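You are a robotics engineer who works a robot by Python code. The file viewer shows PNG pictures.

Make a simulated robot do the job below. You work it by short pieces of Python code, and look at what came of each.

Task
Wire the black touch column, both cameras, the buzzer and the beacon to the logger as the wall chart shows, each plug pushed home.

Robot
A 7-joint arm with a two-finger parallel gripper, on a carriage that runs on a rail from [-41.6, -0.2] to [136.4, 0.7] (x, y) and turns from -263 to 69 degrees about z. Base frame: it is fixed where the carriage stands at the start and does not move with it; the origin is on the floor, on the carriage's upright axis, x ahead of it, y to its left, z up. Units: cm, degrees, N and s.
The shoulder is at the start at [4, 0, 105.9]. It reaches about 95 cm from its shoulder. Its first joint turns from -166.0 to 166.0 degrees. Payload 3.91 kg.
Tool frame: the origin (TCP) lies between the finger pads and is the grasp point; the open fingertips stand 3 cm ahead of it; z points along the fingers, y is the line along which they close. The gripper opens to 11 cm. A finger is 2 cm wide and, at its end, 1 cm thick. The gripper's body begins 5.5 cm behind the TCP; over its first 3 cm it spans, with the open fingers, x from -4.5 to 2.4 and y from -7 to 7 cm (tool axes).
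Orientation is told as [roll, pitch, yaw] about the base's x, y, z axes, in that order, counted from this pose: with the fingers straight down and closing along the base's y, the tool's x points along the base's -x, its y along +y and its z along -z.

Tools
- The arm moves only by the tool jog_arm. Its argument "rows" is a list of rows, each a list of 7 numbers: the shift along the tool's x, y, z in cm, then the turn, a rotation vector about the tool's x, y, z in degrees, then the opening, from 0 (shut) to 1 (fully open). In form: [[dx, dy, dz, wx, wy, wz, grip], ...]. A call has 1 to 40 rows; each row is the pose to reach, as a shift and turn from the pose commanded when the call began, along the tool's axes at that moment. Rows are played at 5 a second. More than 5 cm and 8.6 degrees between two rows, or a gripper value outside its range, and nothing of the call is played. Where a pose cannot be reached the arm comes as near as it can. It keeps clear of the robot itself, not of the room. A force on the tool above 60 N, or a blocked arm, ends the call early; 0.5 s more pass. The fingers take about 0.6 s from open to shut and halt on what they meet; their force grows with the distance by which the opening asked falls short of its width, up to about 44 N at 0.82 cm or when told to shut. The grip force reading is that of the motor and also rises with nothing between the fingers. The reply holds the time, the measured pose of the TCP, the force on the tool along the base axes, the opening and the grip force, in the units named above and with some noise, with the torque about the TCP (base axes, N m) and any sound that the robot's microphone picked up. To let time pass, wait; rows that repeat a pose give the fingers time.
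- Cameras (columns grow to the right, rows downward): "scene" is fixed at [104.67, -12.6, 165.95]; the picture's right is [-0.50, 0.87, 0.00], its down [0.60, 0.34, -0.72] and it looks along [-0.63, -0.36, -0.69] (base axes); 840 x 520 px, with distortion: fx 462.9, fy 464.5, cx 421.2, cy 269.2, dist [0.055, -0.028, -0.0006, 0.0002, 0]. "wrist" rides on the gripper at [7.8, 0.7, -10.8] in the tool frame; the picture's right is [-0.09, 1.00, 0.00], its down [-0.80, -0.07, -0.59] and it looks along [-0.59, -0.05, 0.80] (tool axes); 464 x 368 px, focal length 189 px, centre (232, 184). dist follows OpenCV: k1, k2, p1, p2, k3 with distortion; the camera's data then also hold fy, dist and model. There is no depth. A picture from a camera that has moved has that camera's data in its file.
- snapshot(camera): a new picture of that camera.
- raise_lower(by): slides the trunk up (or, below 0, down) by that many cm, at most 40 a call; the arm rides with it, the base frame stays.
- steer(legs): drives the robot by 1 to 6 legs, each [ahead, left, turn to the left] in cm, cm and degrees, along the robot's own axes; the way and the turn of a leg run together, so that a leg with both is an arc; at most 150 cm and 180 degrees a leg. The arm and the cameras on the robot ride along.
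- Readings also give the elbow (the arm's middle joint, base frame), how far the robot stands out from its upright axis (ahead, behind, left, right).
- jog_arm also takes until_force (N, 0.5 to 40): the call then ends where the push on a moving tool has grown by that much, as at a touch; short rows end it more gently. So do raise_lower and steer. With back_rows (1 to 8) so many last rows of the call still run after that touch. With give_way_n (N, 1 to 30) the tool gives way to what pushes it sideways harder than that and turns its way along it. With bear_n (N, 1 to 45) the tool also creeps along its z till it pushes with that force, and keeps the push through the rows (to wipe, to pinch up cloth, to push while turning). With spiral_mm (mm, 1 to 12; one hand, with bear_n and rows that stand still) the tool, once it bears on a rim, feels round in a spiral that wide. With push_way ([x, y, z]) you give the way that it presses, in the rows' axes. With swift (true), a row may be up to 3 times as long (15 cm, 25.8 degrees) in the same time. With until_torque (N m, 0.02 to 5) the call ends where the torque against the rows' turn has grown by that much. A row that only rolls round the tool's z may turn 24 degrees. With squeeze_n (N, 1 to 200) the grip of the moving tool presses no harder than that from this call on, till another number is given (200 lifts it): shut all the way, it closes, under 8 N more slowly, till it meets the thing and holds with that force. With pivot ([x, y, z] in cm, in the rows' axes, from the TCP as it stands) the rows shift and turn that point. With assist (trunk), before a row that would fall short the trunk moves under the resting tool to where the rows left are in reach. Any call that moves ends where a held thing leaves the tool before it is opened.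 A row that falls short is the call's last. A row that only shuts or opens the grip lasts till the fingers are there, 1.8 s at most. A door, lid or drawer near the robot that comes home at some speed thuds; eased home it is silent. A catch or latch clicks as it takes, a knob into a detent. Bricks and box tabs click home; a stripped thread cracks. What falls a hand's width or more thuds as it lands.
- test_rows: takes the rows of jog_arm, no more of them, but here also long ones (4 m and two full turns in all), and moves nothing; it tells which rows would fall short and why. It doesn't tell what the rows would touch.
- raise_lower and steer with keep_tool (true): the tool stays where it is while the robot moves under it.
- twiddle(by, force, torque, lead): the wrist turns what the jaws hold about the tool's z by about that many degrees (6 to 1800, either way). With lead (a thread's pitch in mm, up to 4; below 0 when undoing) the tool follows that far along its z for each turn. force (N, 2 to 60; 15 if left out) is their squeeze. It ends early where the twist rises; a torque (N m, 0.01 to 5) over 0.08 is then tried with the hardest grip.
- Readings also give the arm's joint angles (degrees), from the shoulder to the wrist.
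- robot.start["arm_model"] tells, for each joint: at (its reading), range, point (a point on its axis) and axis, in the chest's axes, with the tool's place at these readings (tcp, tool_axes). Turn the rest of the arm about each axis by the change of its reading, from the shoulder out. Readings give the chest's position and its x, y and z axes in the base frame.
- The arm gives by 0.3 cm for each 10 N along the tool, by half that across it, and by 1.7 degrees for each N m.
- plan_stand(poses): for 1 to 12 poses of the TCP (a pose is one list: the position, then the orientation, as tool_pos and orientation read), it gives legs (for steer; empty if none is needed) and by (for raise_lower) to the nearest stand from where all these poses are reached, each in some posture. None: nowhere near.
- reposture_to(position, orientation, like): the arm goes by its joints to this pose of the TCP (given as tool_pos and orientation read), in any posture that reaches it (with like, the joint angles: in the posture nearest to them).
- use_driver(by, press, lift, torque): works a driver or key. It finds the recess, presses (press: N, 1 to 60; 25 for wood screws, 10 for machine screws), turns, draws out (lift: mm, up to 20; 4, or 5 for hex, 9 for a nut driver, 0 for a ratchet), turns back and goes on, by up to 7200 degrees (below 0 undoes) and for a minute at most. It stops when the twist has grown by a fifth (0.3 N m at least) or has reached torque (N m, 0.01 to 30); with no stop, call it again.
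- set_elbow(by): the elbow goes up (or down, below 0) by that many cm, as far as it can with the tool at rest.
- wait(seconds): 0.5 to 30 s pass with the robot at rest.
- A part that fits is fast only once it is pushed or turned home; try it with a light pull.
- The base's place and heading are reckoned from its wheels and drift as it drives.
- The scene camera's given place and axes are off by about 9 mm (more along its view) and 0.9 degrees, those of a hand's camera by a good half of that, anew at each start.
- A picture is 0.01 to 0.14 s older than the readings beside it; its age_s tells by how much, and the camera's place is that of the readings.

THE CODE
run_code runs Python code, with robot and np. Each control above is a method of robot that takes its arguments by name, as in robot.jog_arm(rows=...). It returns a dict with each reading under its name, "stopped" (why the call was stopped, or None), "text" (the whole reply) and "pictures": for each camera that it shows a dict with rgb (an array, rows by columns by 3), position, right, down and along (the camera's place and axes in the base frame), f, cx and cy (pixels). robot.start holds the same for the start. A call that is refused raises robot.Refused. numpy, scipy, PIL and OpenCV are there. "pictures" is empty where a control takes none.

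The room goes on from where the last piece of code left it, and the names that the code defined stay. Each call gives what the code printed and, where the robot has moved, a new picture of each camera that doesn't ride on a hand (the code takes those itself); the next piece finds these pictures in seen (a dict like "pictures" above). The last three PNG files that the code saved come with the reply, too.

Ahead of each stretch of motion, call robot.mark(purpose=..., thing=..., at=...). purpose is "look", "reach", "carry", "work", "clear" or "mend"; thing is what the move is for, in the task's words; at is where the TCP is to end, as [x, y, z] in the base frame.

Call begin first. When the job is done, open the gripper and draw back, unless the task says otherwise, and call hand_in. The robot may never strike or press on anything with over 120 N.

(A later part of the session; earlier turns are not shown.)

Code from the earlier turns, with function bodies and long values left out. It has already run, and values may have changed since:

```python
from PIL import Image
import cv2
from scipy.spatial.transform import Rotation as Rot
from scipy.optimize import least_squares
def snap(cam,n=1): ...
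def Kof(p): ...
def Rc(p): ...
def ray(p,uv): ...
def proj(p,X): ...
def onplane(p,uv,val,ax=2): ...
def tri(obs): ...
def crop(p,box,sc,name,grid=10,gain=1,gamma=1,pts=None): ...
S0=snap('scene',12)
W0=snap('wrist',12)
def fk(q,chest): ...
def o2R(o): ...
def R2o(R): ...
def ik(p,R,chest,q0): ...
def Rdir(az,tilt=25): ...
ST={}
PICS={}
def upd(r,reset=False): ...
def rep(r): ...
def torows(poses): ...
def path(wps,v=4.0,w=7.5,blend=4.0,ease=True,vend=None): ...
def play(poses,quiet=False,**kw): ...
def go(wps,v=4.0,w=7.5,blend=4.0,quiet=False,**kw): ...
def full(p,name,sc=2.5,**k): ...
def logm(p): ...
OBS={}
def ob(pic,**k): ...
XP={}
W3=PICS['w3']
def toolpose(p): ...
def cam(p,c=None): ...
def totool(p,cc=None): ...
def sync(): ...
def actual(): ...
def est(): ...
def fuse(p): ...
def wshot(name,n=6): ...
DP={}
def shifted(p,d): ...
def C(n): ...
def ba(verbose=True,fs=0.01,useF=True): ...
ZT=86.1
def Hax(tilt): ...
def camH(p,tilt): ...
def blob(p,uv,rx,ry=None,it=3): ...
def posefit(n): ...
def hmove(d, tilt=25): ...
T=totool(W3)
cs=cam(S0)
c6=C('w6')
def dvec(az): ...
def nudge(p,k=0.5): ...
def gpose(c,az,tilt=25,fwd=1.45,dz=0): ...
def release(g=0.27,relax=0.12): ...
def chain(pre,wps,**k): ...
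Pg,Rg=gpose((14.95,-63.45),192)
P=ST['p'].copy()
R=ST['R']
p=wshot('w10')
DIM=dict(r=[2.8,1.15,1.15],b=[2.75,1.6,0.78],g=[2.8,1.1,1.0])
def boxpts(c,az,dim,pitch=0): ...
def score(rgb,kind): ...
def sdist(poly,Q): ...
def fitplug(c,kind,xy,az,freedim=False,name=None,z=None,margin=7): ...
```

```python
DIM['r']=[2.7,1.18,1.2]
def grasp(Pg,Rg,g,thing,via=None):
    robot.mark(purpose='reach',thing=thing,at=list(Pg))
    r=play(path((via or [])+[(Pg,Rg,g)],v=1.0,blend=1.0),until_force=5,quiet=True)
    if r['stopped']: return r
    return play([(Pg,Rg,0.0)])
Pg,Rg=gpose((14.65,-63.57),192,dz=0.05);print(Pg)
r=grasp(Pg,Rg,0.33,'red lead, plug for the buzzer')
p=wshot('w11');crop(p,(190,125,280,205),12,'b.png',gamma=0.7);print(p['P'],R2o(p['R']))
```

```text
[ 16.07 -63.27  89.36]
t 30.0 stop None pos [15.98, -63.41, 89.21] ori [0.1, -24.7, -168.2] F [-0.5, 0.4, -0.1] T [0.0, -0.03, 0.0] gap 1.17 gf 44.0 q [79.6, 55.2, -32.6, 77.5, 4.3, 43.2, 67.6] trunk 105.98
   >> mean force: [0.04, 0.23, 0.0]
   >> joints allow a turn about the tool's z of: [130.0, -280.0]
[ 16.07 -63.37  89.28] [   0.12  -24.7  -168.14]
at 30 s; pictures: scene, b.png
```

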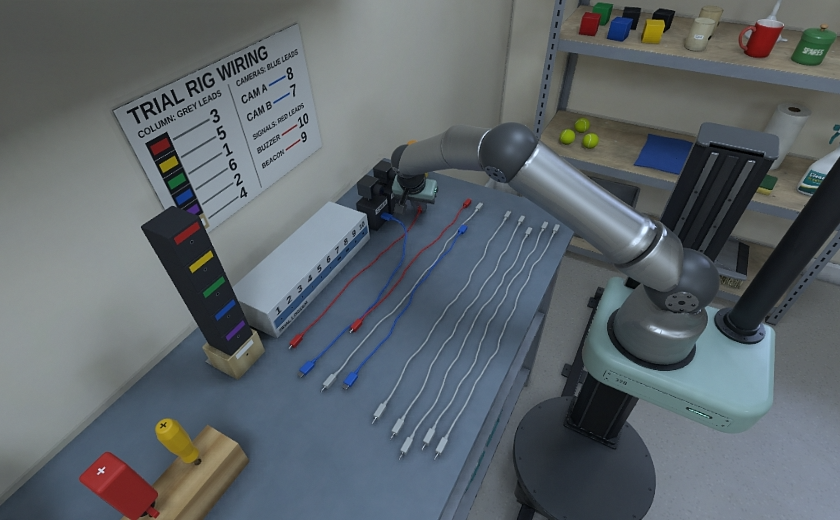

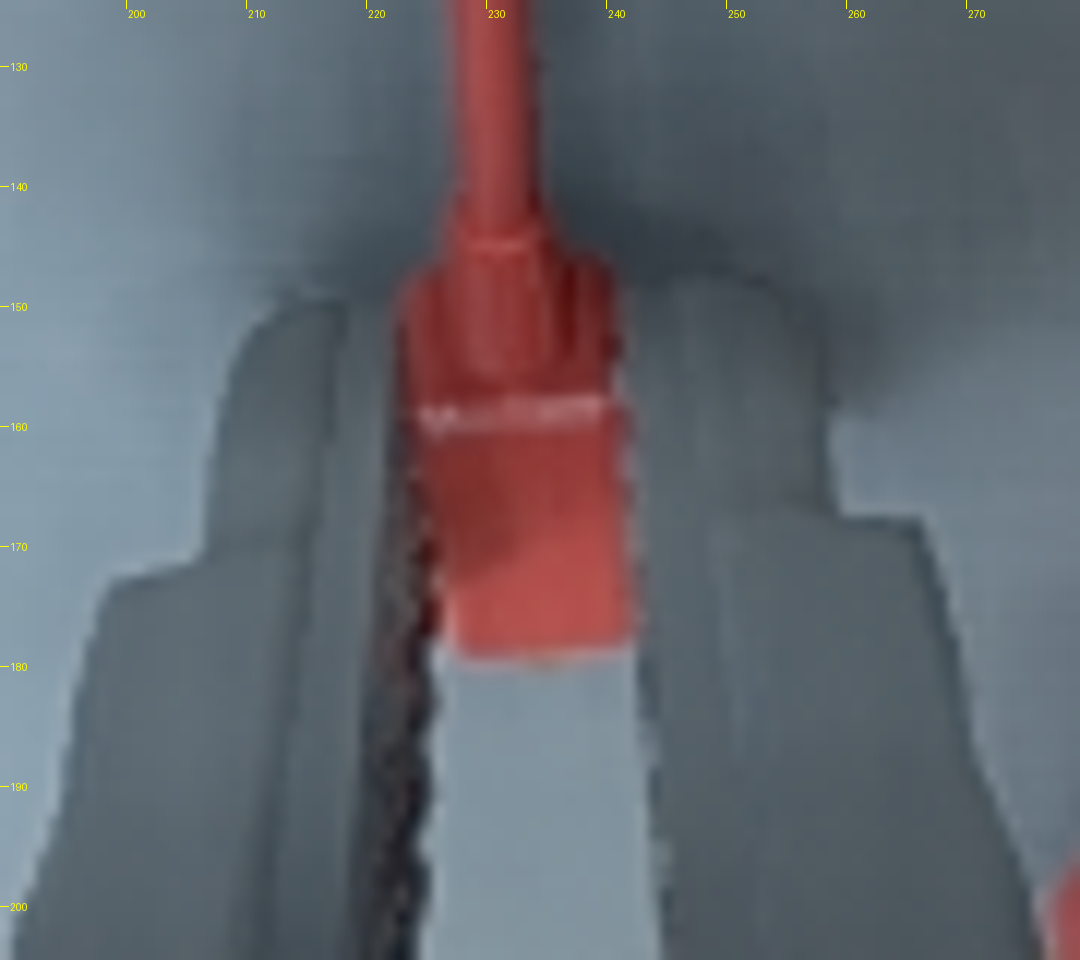

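```python
HOLD={}
def hold(p,kind,tilt=25,zg=None):
    zg=(p['P'][2]+ST['p'][2]-.06)/2 if zg is None else zg
    za=ZT+DIM[kind][2]/2-zg;H=camH(p,tilt)
    HOLD.update(kind=kind,tilt=tilt,za=za)
    col=score(p['rgb'],kind)[:,229:232].mean(1);v=165
    while v<200 and col[v]>.5: v+=1
    v=v-1+(col[v-1]-.5)/max(col[v-1]-col[v],1e-3)
    fr=onplane(H,(230,v),za+DIM[kind][2]/2)[0]+.04
    HOLD['front']=fr;print('hold',HOLD,'v',round(v,1))
PIN=dict(r=0.95,b=1.0,g=1.45)
def prepose(sock,gap=0.7):
    R=Rdir(270,HOLD['tilt']);d=HOLD['front']+PIN[HOLD['kind']]+gap
    return XP[sock]+np.array([0,d,-HOLD['za']]),R
hold(p,'r')
P,R=prepose('buzzer');print(P)
robot.mark(purpose='carry',thing='red lead, plug for the buzzer',at=list(P))
r=go([((15.0,-62.3,92.2),Rdir(205),0),((10.2,-62.5,92.3),Rdir(266),0),(P,R,0)],blend=3)
p=wshot('w12');full(p,'a.png',3,gamma=0.8);crop(p,(190,135,280,215),12,'b.png',gamma=0.7,pts=proj(C('w12'),XP['buzzer']));print(p['P'],R2o(p['R']))
```

```text
hold {'kind': 'r', 'tilt': 25, 'za': np.float64(-2.5868366630735125), 'front': np.float64(2.9314249211291203)} v 179.6
[  9.92 -65.06  92.08]
t 33.2 stop None pos [9.88, -64.93, 92.07] ori [0.2, -25.3, -90.2] F [-0.9, 0.8, -0.7] T [-0.01, -0.05, 0.02] gap 1.17 gf 43.9 q [124.1, 48.1, 17.8, 80.1, -5.4, 30.0, -20.5] trunk 105.83
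   >> joints allow a turn about the tool's z of: [230.0, -80.0]
[  9.9  -64.88  92.08] [  0.21 -25.28 -90.23]
at 33 s; pictures: scene, a.png, b.png
```

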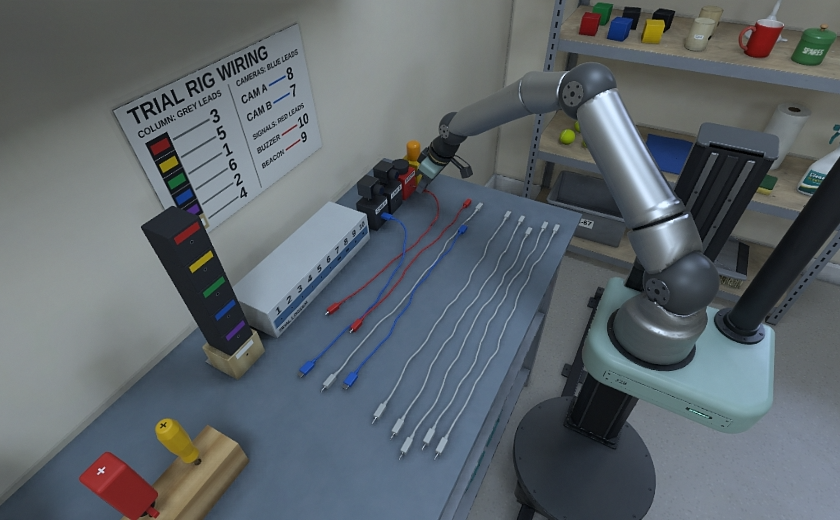

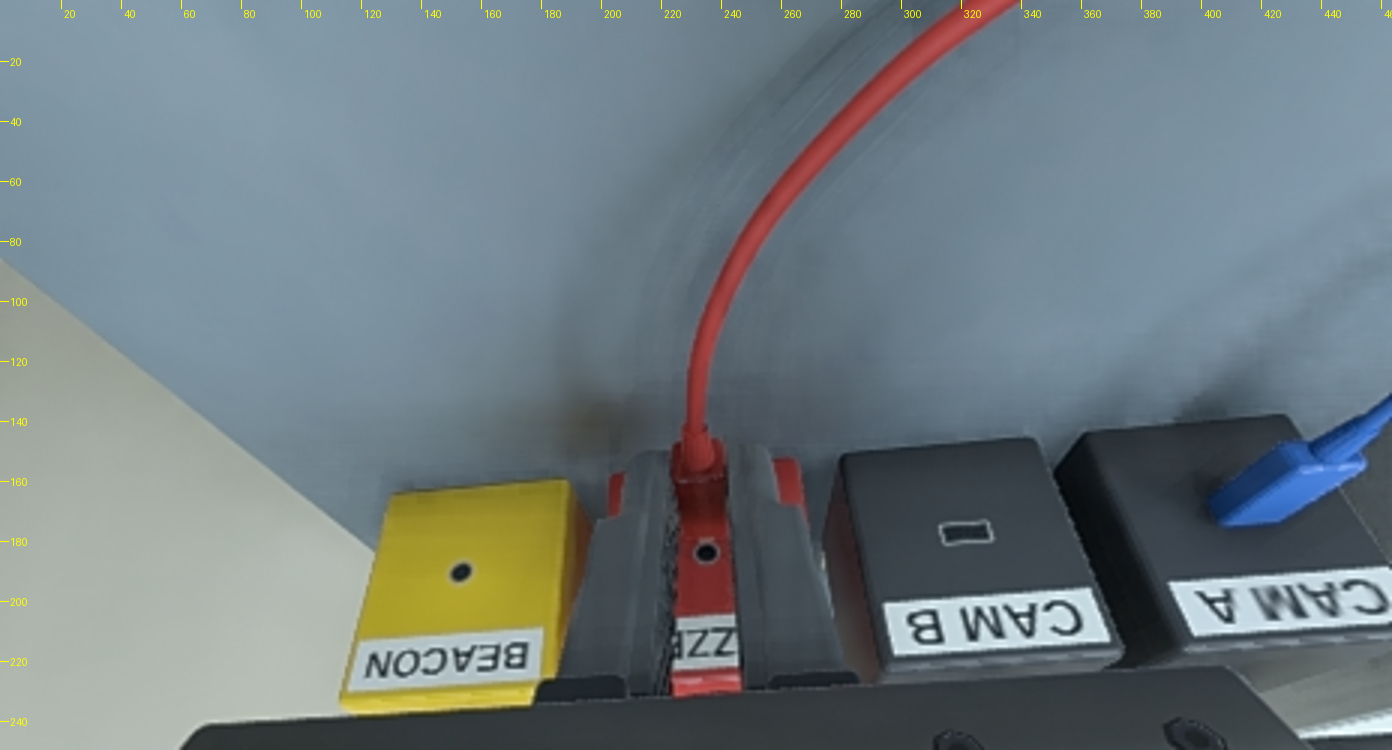

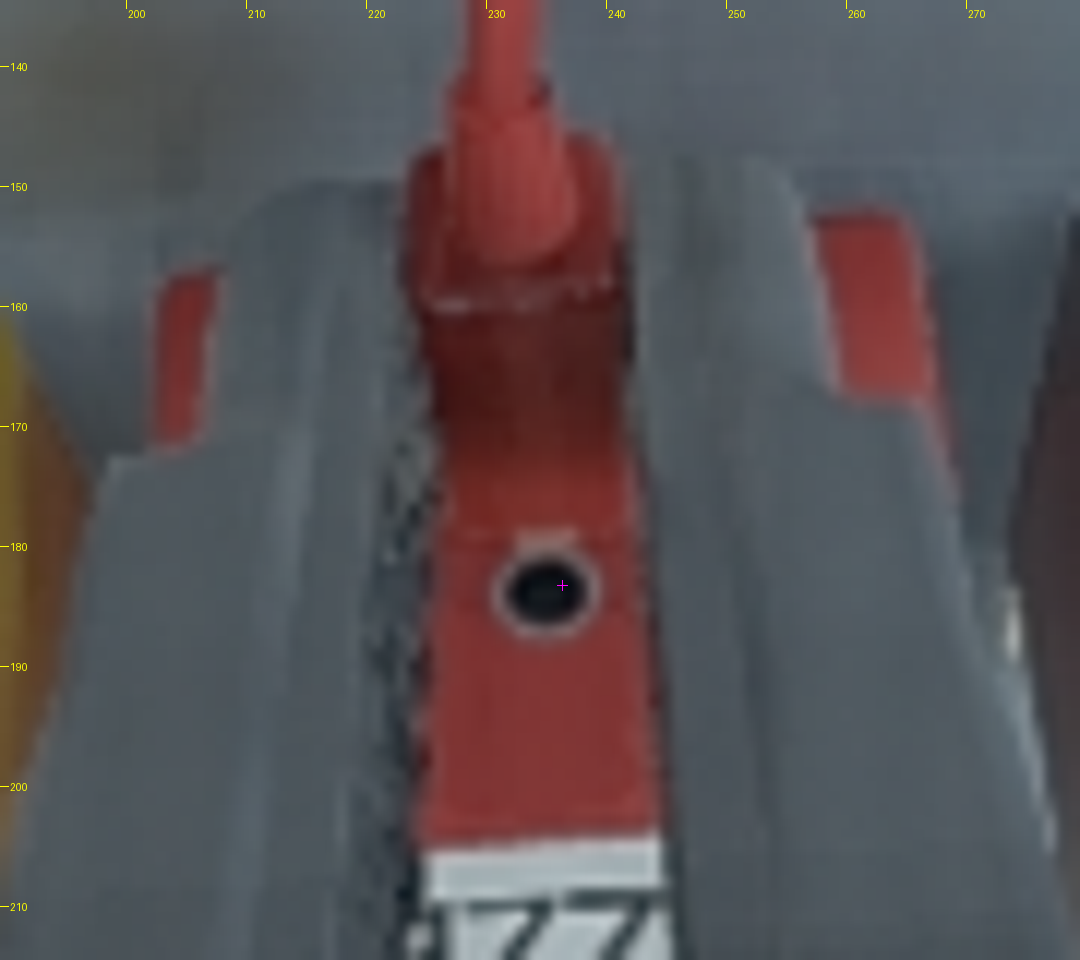

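```python
def locate(n,names,manual={}):
    p=PICS[n];c=cam(p);obs={}
    for k in names:
        uv=proj(c,XP[k]);wide=k in('camA','camB','l7','l8')
        obs[k]=blob(p,uv,11 if wide else 6,5 if wide else 6)
    obs.update({k:np.array(v,float) for k,v in manual.items()})
    X=np.array([XP[k] for k in obs]);U=np.array(list(obs.values()))
    def f(d): return np.r_[d/np.array([.1]*3+[.1]*3),((proj(cam(shifted(p,d)),X)-U)/.45).ravel()]
    s=least_squares(f,np.zeros(6));DP[n]=s.x
    print('locate',s.x,{k:(U[i].round(1),(s.fun[6+2*i:8+2*i]*.45).round(1)) for i,k in enumerate(obs)})
    ob(n,**obs);return obs
def aim(n,sock):
    P,R=posefit(n);s=Hax(HOLD['tilt']).T@R.T@(XP[sock]-P)
    if (n,sock) in OBS: s=onplane(camH(PICS[n],HOLD['tilt']),OBS[(n,sock)],s[0],0)
    HOLD['s']=s;HOLD['pic']=n;HOLD['sock']=sock
    print('socket in plug axes',s,'left',round(s[1]-HOLD.get('lat',0),2),'up',round(s[2]-HOLD['za'],2),'travel',round(s[0]-HOLD['front'],2))
def insert(thing,over=0.65,guard=8):
    t=HOLD['tilt'];s=HOLD['s'];D=s[0]-HOLD['front'];pin=PIN[HOLD['kind']];p=PICS[HOLD['pic']]
    Pa,Ra=posefit(HOLD['pic']);Rw=Rdir(270,t)
    tipH=np.array([HOLD['front']+pin,HOLD.get('lat',0),HOLD['za']]);A=Hax(t)
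    Sw=Pa+Ra@A@s                       # socket as seen
    fw=np.array([0,-1.,0]);Pt=Sw-Rw@A@tipH   # TCP with the pin's tip at the socket's mouth
    R=Rw@Ra.T@ST['R'];Pt=ST['p']+(Pt-Pa);gap=D-pin
    HOLD.update(Pt=Pt,R=R)
    robot.mark(purpose='work',thing=thing,at=list(Pt+fw*pin))
    ds=[-gap*.62,-gap*.35,-0.12]+list(np.arange(0.03,0.5,0.15))
    poses=[(Pt+fw*d,R,0) for d in ds]
    poses[0]=((poses[0][0]*.7+.3*(ST['p']+fw*gap*.38)),R,0)
    r=play(poses,until_force=guard,quiet=True)
    if r['stopped']: print('stopped at the mouth');return r
    r=play([(Pt+fw*d,R,0) for d in np.linspace(0.5,pin+over,int((pin+over-.5)/.16)+2)[1:]],until_force=26)
    return r
def pull(thing,r,target=3.5):
    fw=np.array([0,-1.,0]);F=r['wrist_force'][1];P=ST['p'].copy();R=ST['R'];d=0.038*(F+target)
    robot.mark(purpose='work',thing=thing+', light pull',at=list(ST['mp']))
    return play([(P-fw*x,R,0) for x in (d*.4,d*.8,d,d,d)])
def seated(n):
    p=wshot(n);crop(p,(190,135,280,215),10,'b.png',gamma=0.7);return p
locate('w12',['beacon','buzzer','camB']);aim('w12','buzzer')
r=insert('red lead, plug into the buzzer')
if 'snap' in r['text']: r=pull('red lead at the buzzer',r)
p=seated('w13');print(p['P']-PICS['w12']['P'])
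```

```text
locate [ 0.11  0.02 -0.04  0.   -0.01  0.01] {'beacon': (array([153.2, 190.4]), array([ 0.1, -0.1])), 'buzzer': (array([235.1, 183.9]), array([0.1, 0. ])), 'camB': (array([321.3, 177.1]), array([ 0.1, -0.1]))}
socket in plug axes [ 4.77 -0.1  -2.57] left -0.1 up 0.01 travel 1.84
t 36.6 stop None pos [9.85, -66.95, 92.07] ori [0.2, -23.9, -90.0] F [2.4, 19.4, 3.7] T [0.39, -0.06, 0.13] gap 1.17 gf 44.2 q [121.8, 51.1, 16.5, 73.4, -5.8, 34.8, -19.7] trunk 105.88
   >> joints allow a turn about the tool's z of: [230.0, -110.0]
   >> heard: snap
t 37.7 stop None pos [9.8, -66.77, 92.04] ori [0.0, -25.3, -89.9] F [2.0, -3.6, 2.1] T [-0.13, -0.05, 0.04] gap 1.17 gf 43.8 q [122.5, 50.4, 17.0, 75.3, -5.5, 32.3, -20.2] trunk 105.91
   >> mean force: [1.27, -3.45, 1.67]
   >> joints allow a turn about the tool's z of: [230.0, -90.0]
[-0.07 -1.85  0.03]
at 38 s; pictures: scene, b.png
```

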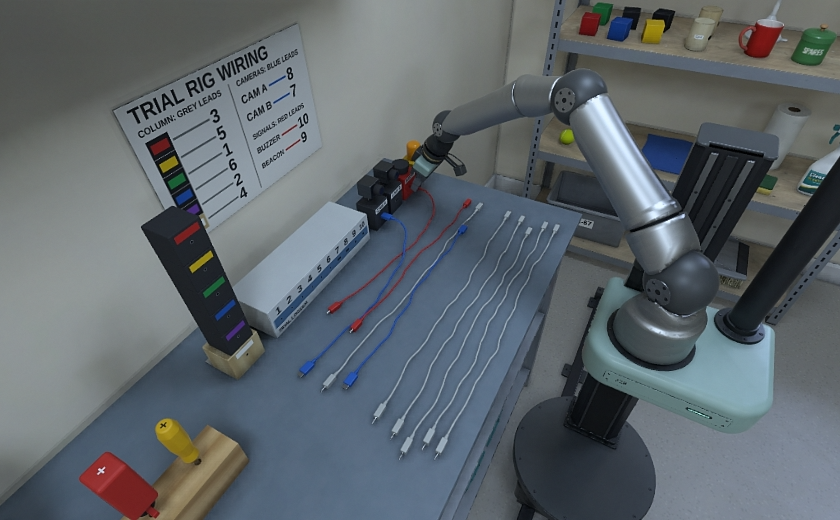

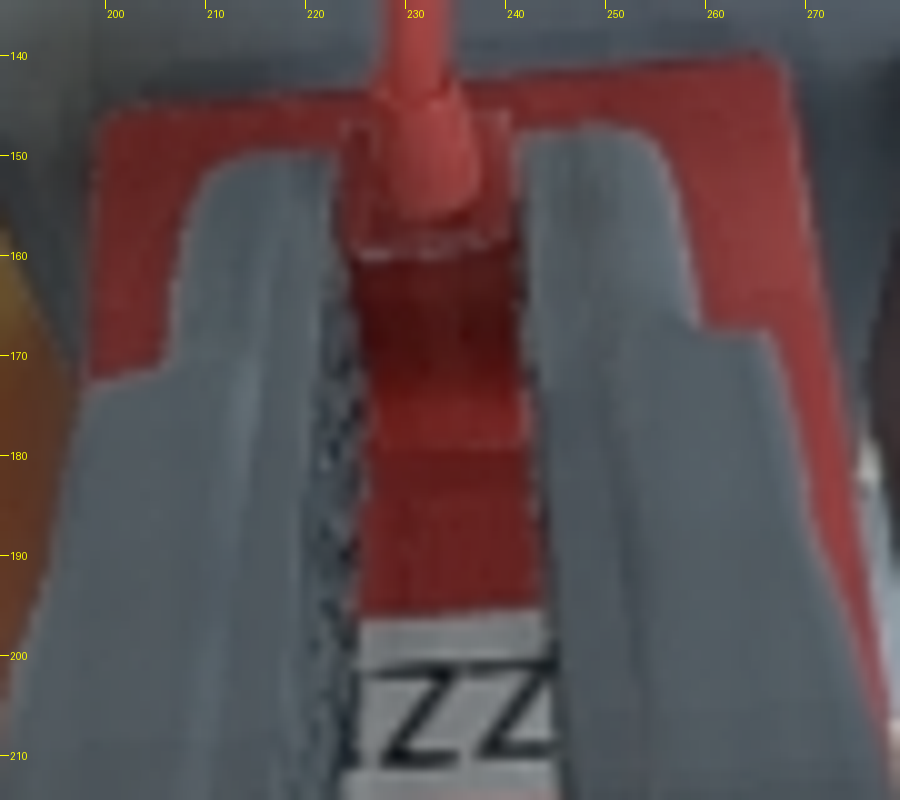

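```python
def leave(thing,g=0.27):
    robot.mark(purpose='clear',thing=thing,at=list(ST['p']+[0,2.0,3.5]))
    P=ST['p']+[0,-0.13,0];R=ST['R']
    play([(P,R,g*.7),(P,R,g)],quiet=True)
    return P+[0,2.0,3.5],R,g
w=leave('red lead at the buzzer',0.27)
Pg,Rg=gpose((6.62,-52.97),177)
robot.mark(purpose='reach',thing='red lead, plug for the beacon',at=list(Pg+[0.5,0,2.8]))
r=go([w,((9.5,-55,95.5),Rdir(195),0.27),(Pg+[0.5,0,2.8],Rg,0.27)],blend=3)
p=wshot('w14');nudge(p);full(p,'a.png',3,gamma=0.8)
x=fitplug(C('w14'),'r',(6.62,-52.97),177,name='b.png')
```

```text
t 41.8 stop None pos [8.61, -53.07, 92.01] ori [0.2, -24.9, 176.7] F [-0.8, 0.9, -0.4] T [0.0, 0.0, -0.02] gap 2.95 gf 0.0 q [82.9, 45.6, -35.6, 93.0, 0.9, 40.4, 74.7] trunk 105.94
   >> joints allow a turn about the tool's z of: [140.0, -280.0]
cmd offset [ 0.06 -0.04 -0.02] [-0.12 -0.1  -0.25]
plug fit [  6.42 -52.96 178.33   2.7    1.18   1.2 ] rms 0.119
at 42 s; pictures: scene, a.png, b.png
```

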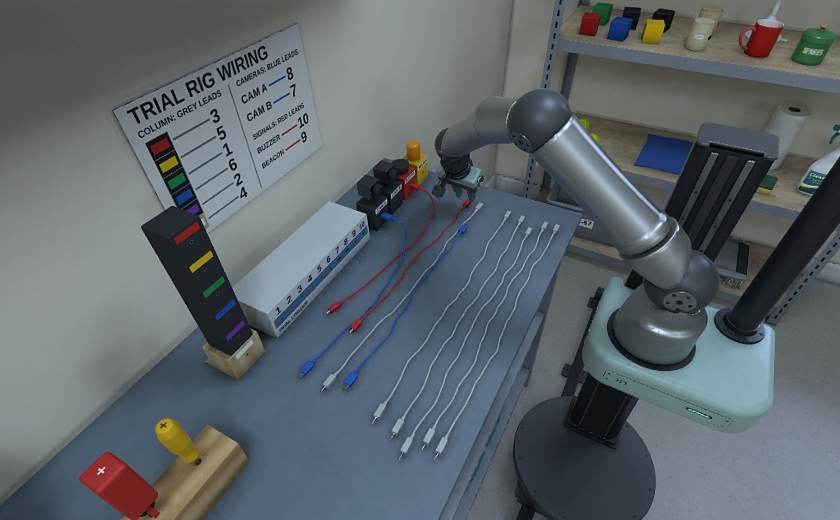

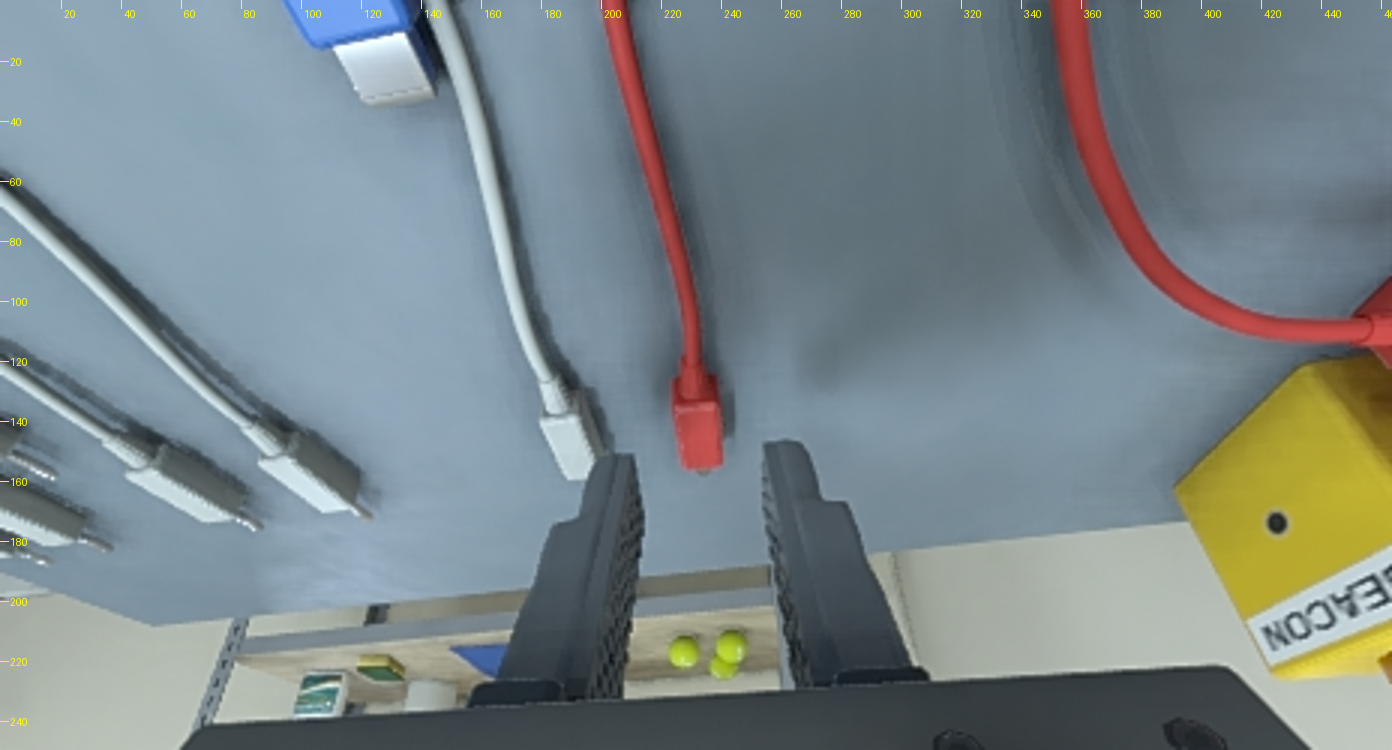

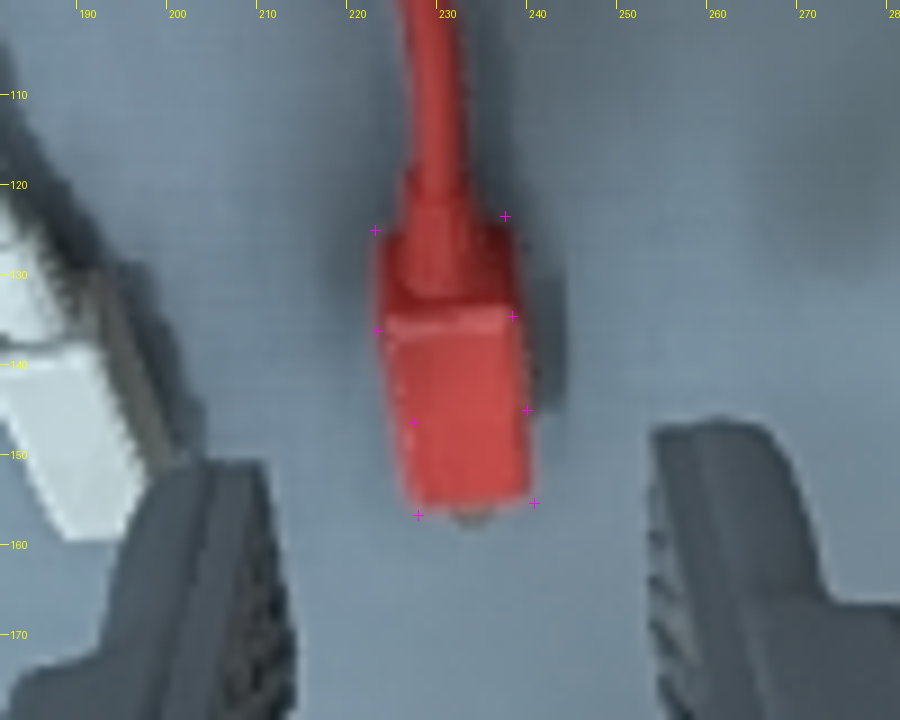

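```python
Pg,Rg=gpose((6.5,-52.96),177.5,dz=0.05)
r=grasp(Pg,Rg,0.27,'red lead, plug for the beacon')
p=wshot('w15');hold(p,'r');print(p['P'],R2o(p['R']))
assert 1.1<r['finger_gap']<1.25
P,R=prepose('beacon');print(P)
robot.mark(purpose='carry',thing='red lead, plug for the beacon',at=list(P))
r=go([(Pg+[-1,-0.7,3.2],Rdir(188),0),((2.4,-61.5,92.4),Rdir(266),0),(P,R,0)],blend=3)
p=wshot('w16');full(p,'a.png',3,gamma=0.8);crop(p,(190,135,280,215),10,'b.png',gamma=0.7,pts=proj(C('w16'),XP['beacon']));print(p['P'],R2o(p['R']))
locate('w16',['beacon','camB']);aim('w16','beacon')
```

```text
t 44.2 stop None pos [8.1, -53.02, 89.25] ori [0.0, -24.8, 177.3] F [-0.1, -0.1, -0.6] T [-0.01, -0.02, -0.01] gap 1.18 gf 44.0 q [84.0, 48.1, -34.6, 93.4, 1.7, 37.2, 74.2] trunk 105.94
   >> mean force: [0.13, 0.19, -0.13]
   >> joints allow a turn about the tool's z of: [140.0, -290.0]
hold {'kind': 'r', 'tilt': 25, 'za': np.float64(-2.599466537087693), 'front': np.float64(2.9242092880677975), 's': array([ 4.77, -0.1 , -2.57]), 'pic': 'w12', 'sock': 'buzzer', 'Pt': array([  9.82, -65.96,  92.12]), 'R': array([[-0.  ,  1.  , -0.  ],
       [ 0.91,  0.  , -0.42],
       [-0.42, -0.  , -0.91]])} v 179.5
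[  8.1  -52.96  89.3 ] [  0.09 -24.83 177.27]
[  2.26 -65.09  92.09]
t 47.8 stop None pos [2.34, -64.88, 92.01] ori [0.0, -24.8, -90.2] F [0.2, 0.0, -0.3] T [0.0, 0.01, 0.02] gap 1.18 gf 43.7 q [131.3, 53.8, 22.0, 70.2, -8.5, 36.5, -25.2] trunk 105.96
   >> joints allow a turn about the tool's z of: [230.0, -10.0]
[  2.36 -64.89  92.01] [  0.05 -24.79 -90.25]
locate [ 0.06  0.05 -0.1   0.01  0.01  0.01] {'beacon': (array([234.6, 186.1]), array([ 0.1, -0.1])), 'camB': (array([412.6, 172.4]), array([-0. , -0.1]))}
socket in plug axes [ 4.84 -0.15 -2.38] left -0.15 up 0.22 travel 1.91
at 48 s; pictures: scene, a.png, b.png
```

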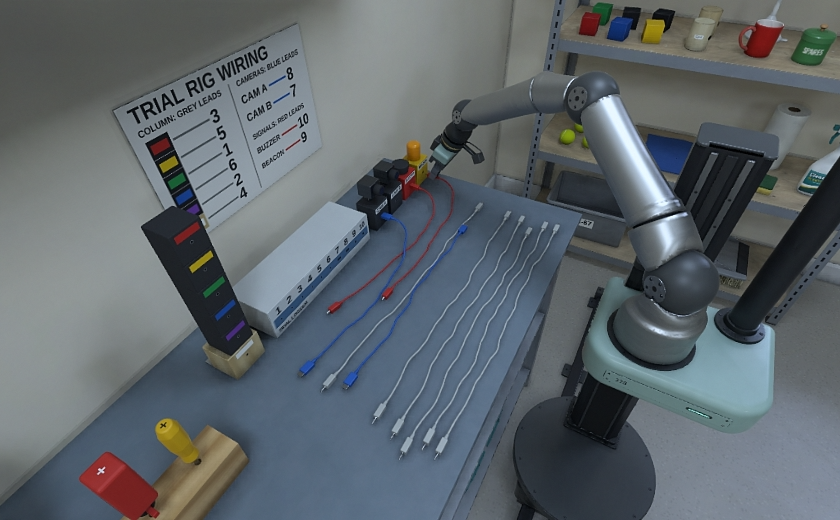

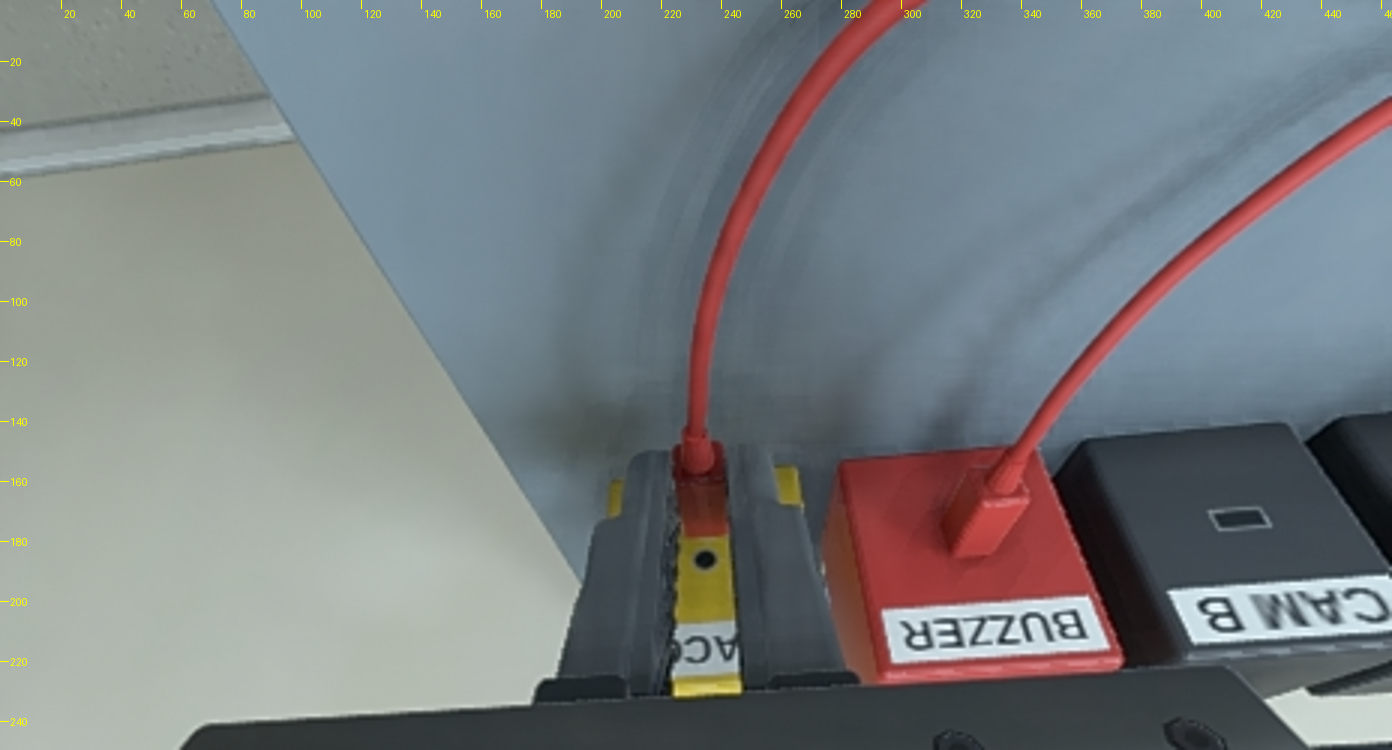

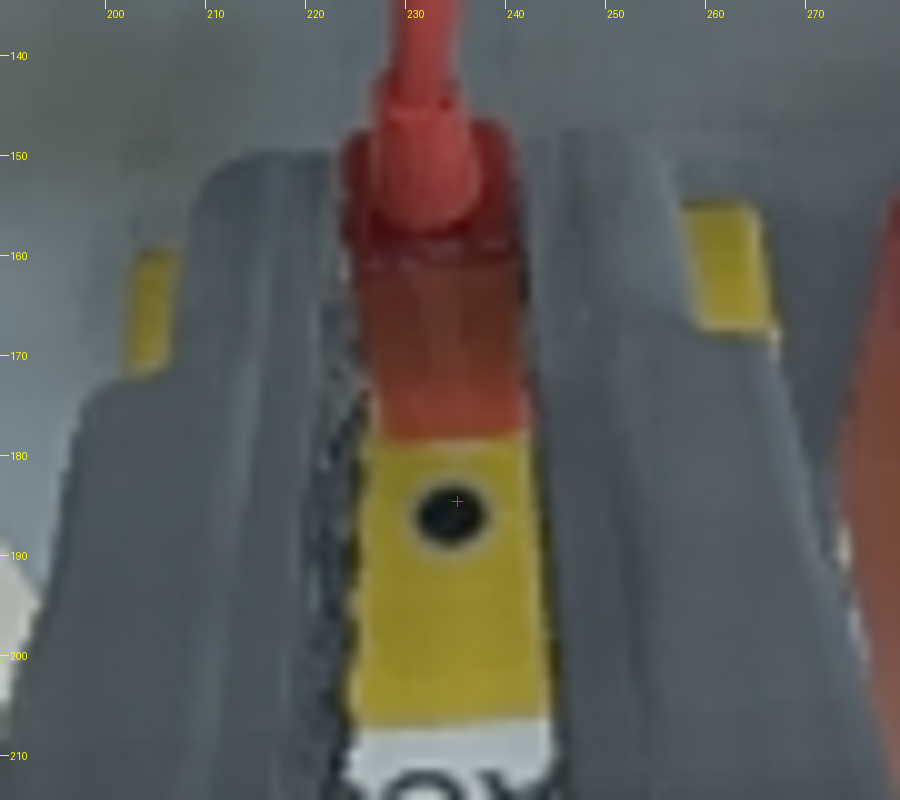

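```python
def strip(names,box=(212,135,256,200),sc=8,name='a.png',gamma=.7):
    ims=[]
    for n in names:
        crop(PICS[n],box,sc,'t.bmp',gamma=gamma);ims.append(Image.open('t.bmp').copy())
    W=Image.new('RGB',(sum(i.width for i in ims),ims[0].height));x=0
    for i in ims: W.paste(i,(x,0));x+=i.width
    W.save(name)
strip(['w11','w12','w15','w16'])
for n in ['w11','w15','w16']:
    a=PICS[n]['rgb'][174:184,229:232].mean(1);print(n,a.round(0).T)
```

```text
w11 [[143. 146. 147. 146. 137. 125. 125.  99.  93.  93.]
 [ 46.  46.  47.  47.  49.  65. 106. 108. 111. 112.]
 [ 43.  44.  45.  45.  48.  70. 116. 121. 125. 127.]]
w15 [[154. 155. 154. 154. 145. 136. 129. 106. 102. 102.]
 [ 53.  53.  52.  54.  59.  83. 118. 121. 123. 123.]
 [ 51.  51.  51.  54.  61.  90. 131. 136. 139. 139.]]
w16 [[81. 86. 87. 87. 85. 96. 99. 94. 94. 93.]
 [31. 32. 31. 32. 36. 61. 79. 83. 85. 84.]
 [21. 22. 20. 18. 14. 23. 23. 17. 19. 23.]]
at 48 s; pictures: a.png
```

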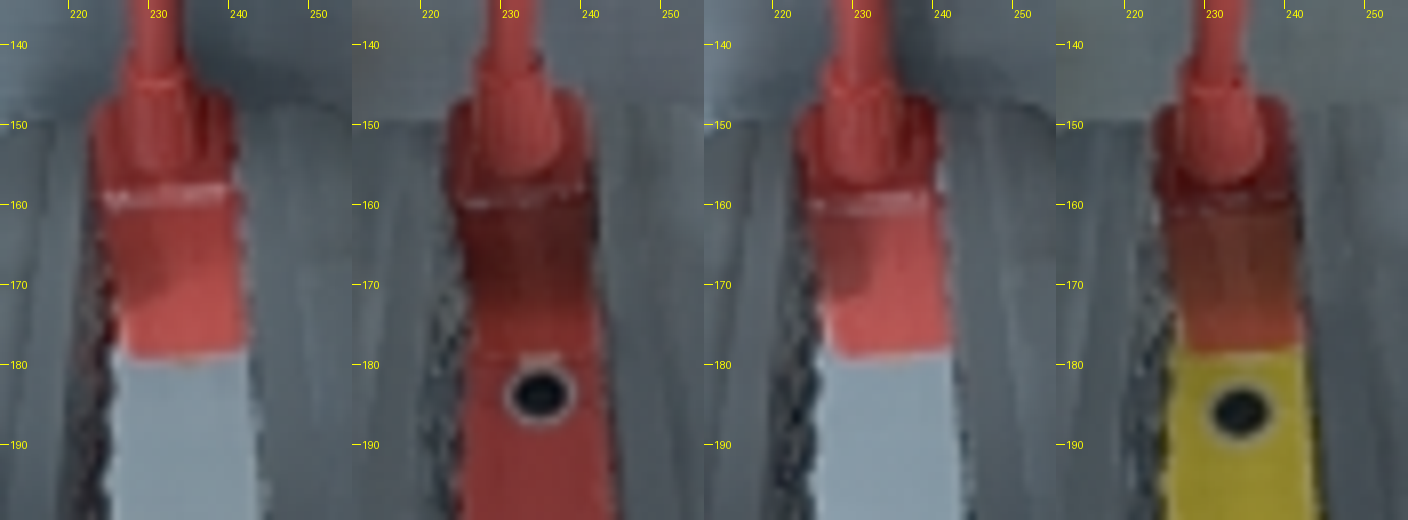

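```python
HOLD.update(za=-2.63,front=2.95,lat=-0.02)
r=insert('red lead, plug into the beacon')
if 'snap' in r['text']: r=pull('red lead at the beacon',r)
p=seated('w17');print(p['P']-PICS['w16']['P'])
c=C('w10')
x=fitplug(C('w2'),'b',(17.4,-49.25),180)
c=C('w2');print([onplane(c,uv,ZT+.2) for uv in [(150,25),(170,25.3),(190,27.5),(205,29),(215,28.8),(245,25.3),(260,23.7),(290,26),(320,17)]])
print([onplane(c,uv,ZT+.78) for uv in [(212,7),(214.3,28),(243,24.7),(242.7,4.3)]],[onplane(c,uv,ZT+.6) for uv in [(201.5,10),(203.7,25.7)]])
print([onplane(c,uv,ZT+1.0) for uv in [(96.5,24.5),(103,38.5),(131.3,36.7),(125.8,22.7)]],onplane(c,(86.3,30),ZT+.5),onplane(c,(100,19),-48.75,1))
```

```text
t 51.1 stop None pos [2.0, -66.71, 92.3] ori [0.1, -24.2, -89.6] F [2.1, 23.4, 1.3] T [0.37, -0.09, 0.07] gap 1.18 gf 44.3 q [129.3, 56.9, 21.5, 63.0, -8.7, 41.2, -25.4] trunk 106.01
   >> joints allow a turn about the tool's z of: [230.0, -40.0]
   >> heard: snap
t 52.2 stop None pos [2.2, -66.6, 92.2] ori [-0.2, -25.3, -89.7] F [-2.7, -1.9, -0.4] T [-0.01, 0.02, -0.06] gap 1.18 gf 44.3 q [129.8, 55.9, 21.6, 65.3, -8.4, 38.5, -25.5] trunk 106.01
   >> mean force: [-2.25, -1.23, -0.59]
   >> joints allow a turn about the tool's z of: [230.0, -30.0]
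[-0.12 -1.73  0.24]
plug fit [ 17.4  -49.31 180.07   2.75   1.6    0.78] rms 0.126
[array([  9.92, -49.47,  86.3 ]), array([ 11.79, -49.68,  86.3 ]), array([ 13.64, -50.04,  86.3 ]), array([ 15.06, -50.3 ,  86.3 ]), array([ 16.03, -50.38,  86.3 ]), array([ 18.97, -50.39,  86.3 ]), array([ 20.42, -50.4 ,  86.3 ]), array([ 23.37, -50.88,  86.3 ]), array([ 26.11, -50.44,  86.3 ])]
[array([ 16.06, -48.54,  86.88]), array([ 16.01, -50.08,  86.88]), array([ 18.74, -50.09,  86.88]), array([ 18.76, -48.62,  86.88])] [array([ 15.08, -48.71,  86.7 ]), array([ 15.03, -49.87,  86.7 ])]
[array([  5.43, -48.67,  87.1 ]), array([  5.27, -49.76,  87.1 ]), array([  8.01, -49.89,  87.1 ]), array([  8.11, -48.8 ,  87.1 ])] [  3.91 -49.15  86.6 ] [  5.29 -48.75  85.76]
at 52 s; pictures: scene, b.png
```

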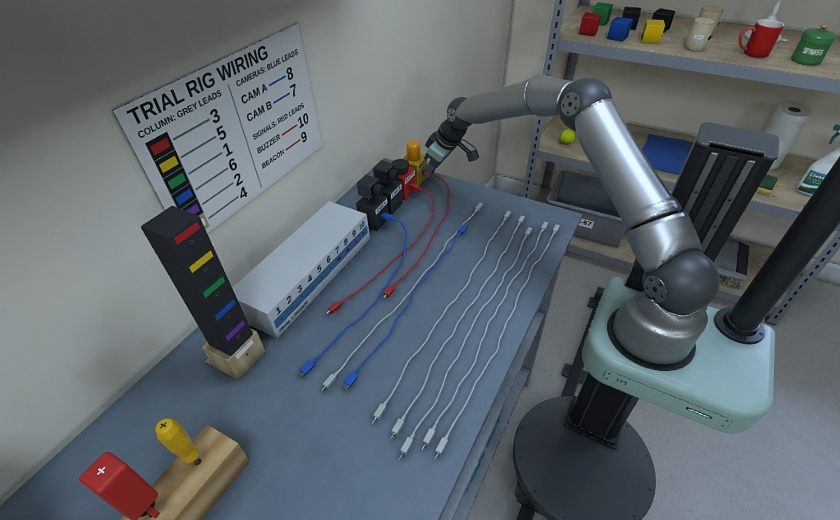

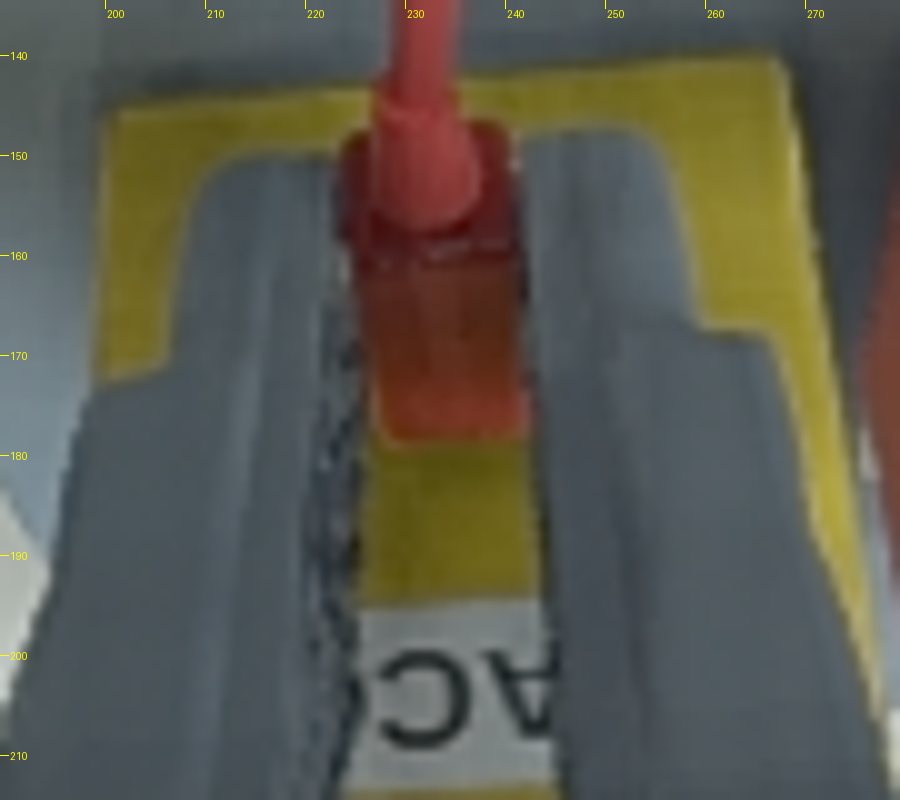

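```python
w=leave('red lead at the beacon',0.25)
Pg,Rg=gpose((17.4,-49.31),180)
P1=np.array([14.6,-46.95,Pg[2]])
robot.mark(purpose='reach',thing='blue lead, plug for CAM B',at=list(P1+[0,0,2.5]))
r=go([w,((12.5,-50,95.5),Rdir(195),0.25),(P1+[0,0,2.5],Rg,0.25)],blend=3)
p=wshot('w18');nudge(p)
c=C('w18')
def fingerpts(P,R,gap): return np.array([P+R@np.array([x,s*(gap/2+o),2.92]) for x in(-.92,.92) for s in(-1,1) for o in(0,1)])
crop(c,(120,0,380,200),5,'a.png',grid=20,gamma=.8,pts=np.r_[proj(c,fingerpts(P1,Rg,2.75)),proj(c,fingerpts(Pg,Rg,2.75))])
x=fitplug(c,'b',(17.4,-49.31),180)
```

```text
t 56.3 stop None pos [14.75, -46.86, 91.83] ori [0.0, -25.0, 179.9] F [-0.7, 0.3, 0.4] T [-0.02, -0.03, 0.01] gap 2.78 gf 0.0 q [75.0, 36.5, -35.1, 110.4, -7.9, 32.6, 83.2] trunk 105.97
   >> joints allow a turn about the tool's z of: [150.0, -290.0]
cmd offset [0.22 0.07 0.01] [-0.05 -0.06 -0.1 ]
plug fit [ 17.27 -49.2  180.04   2.75   1.6    0.78] rms 0.081
at 56 s; pictures: scene, a.png
```

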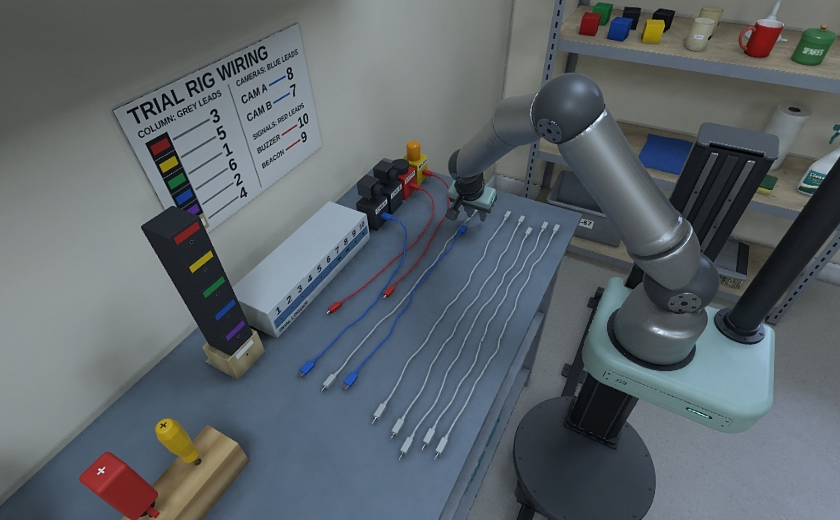

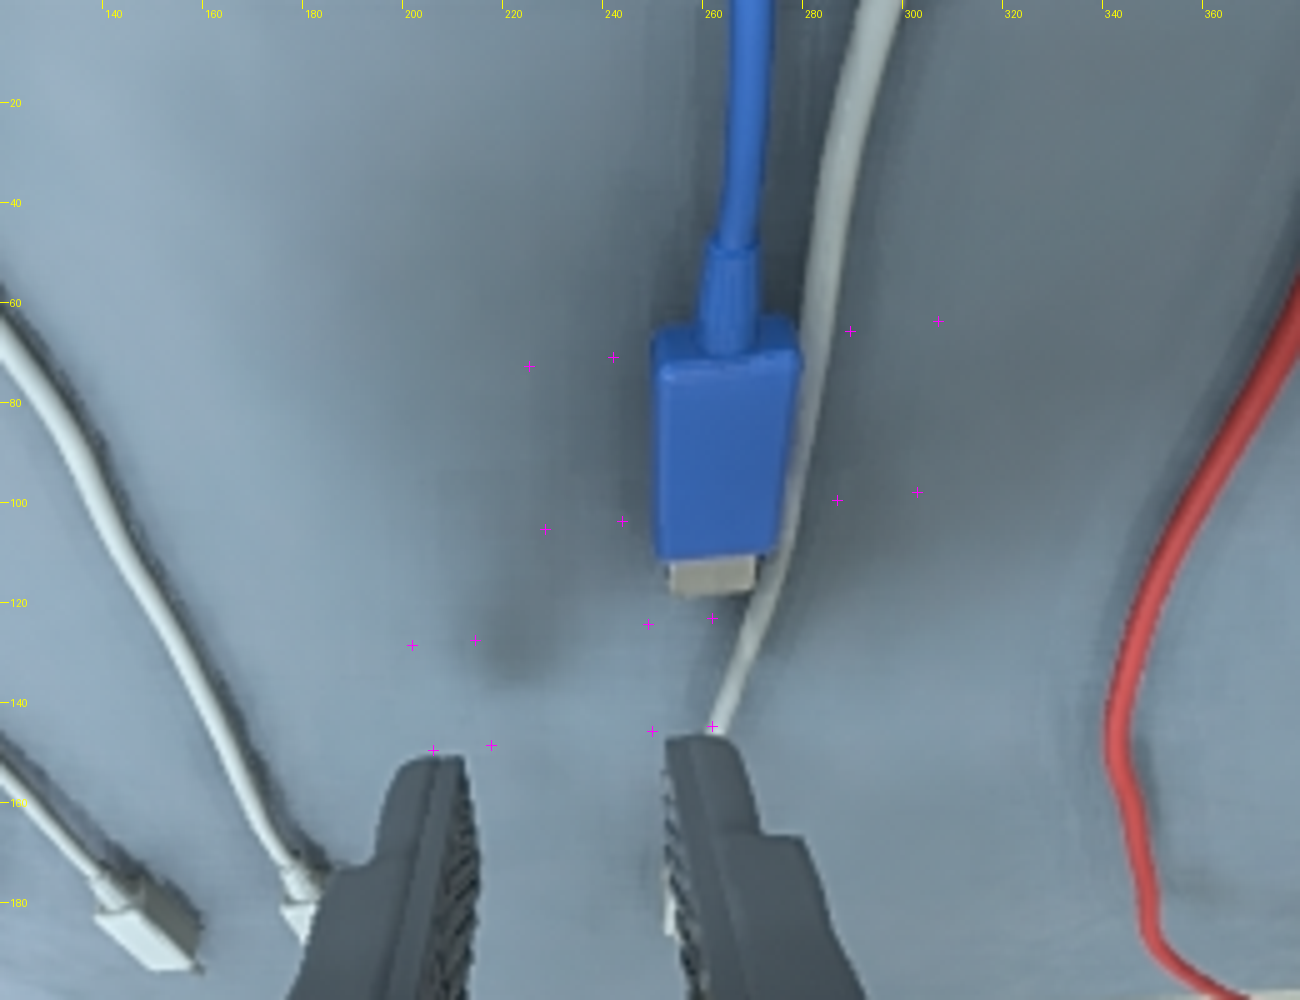

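```python
Pg,Rg=gpose((17.33,-49.25),180)
P1=np.array([14.4,-46.8,Pg[2]]);P2=np.array([14.4,-49.4,Pg[2]])
robot.mark(purpose='reach',thing='blue lead, plug for CAM B',at=list(Pg))
r=play(path([(P1,Rg,.25),(P2,Rg,.25),(Pg,Rg,.25)],v=0.7,blend=0.6),until_force=5)
p=wshot('w19');crop(p,(150,60,330,220),6,'a.png',grid=20,gamma=.8)
```

```text
t 58.5 stop stopped in row 7: the force on the tool changed by as much as was asked; the commanded pose now lies on the row's line, as far along as the tool got pos [14.21, -47.43, 89.22] ori [-0.1, -25.0, 180.0] F [-0.1, -0.6, 0.8] T [0.02, 0.01, 0.0] gap 2.78 gf 0.1 q [76.5, 40.1, -34.0, 109.4, -6.5, 30.1, 82.8] trunk 105.97
   >> joints allow a turn about the tool's z of: [150.0, -300.0]
   >> stopped in row 7: the force on the tool changed by as much as was asked; the commanded pose now lies on the row's line, as far along as the tool got
at 59 s; pictures: scene, a.png
```

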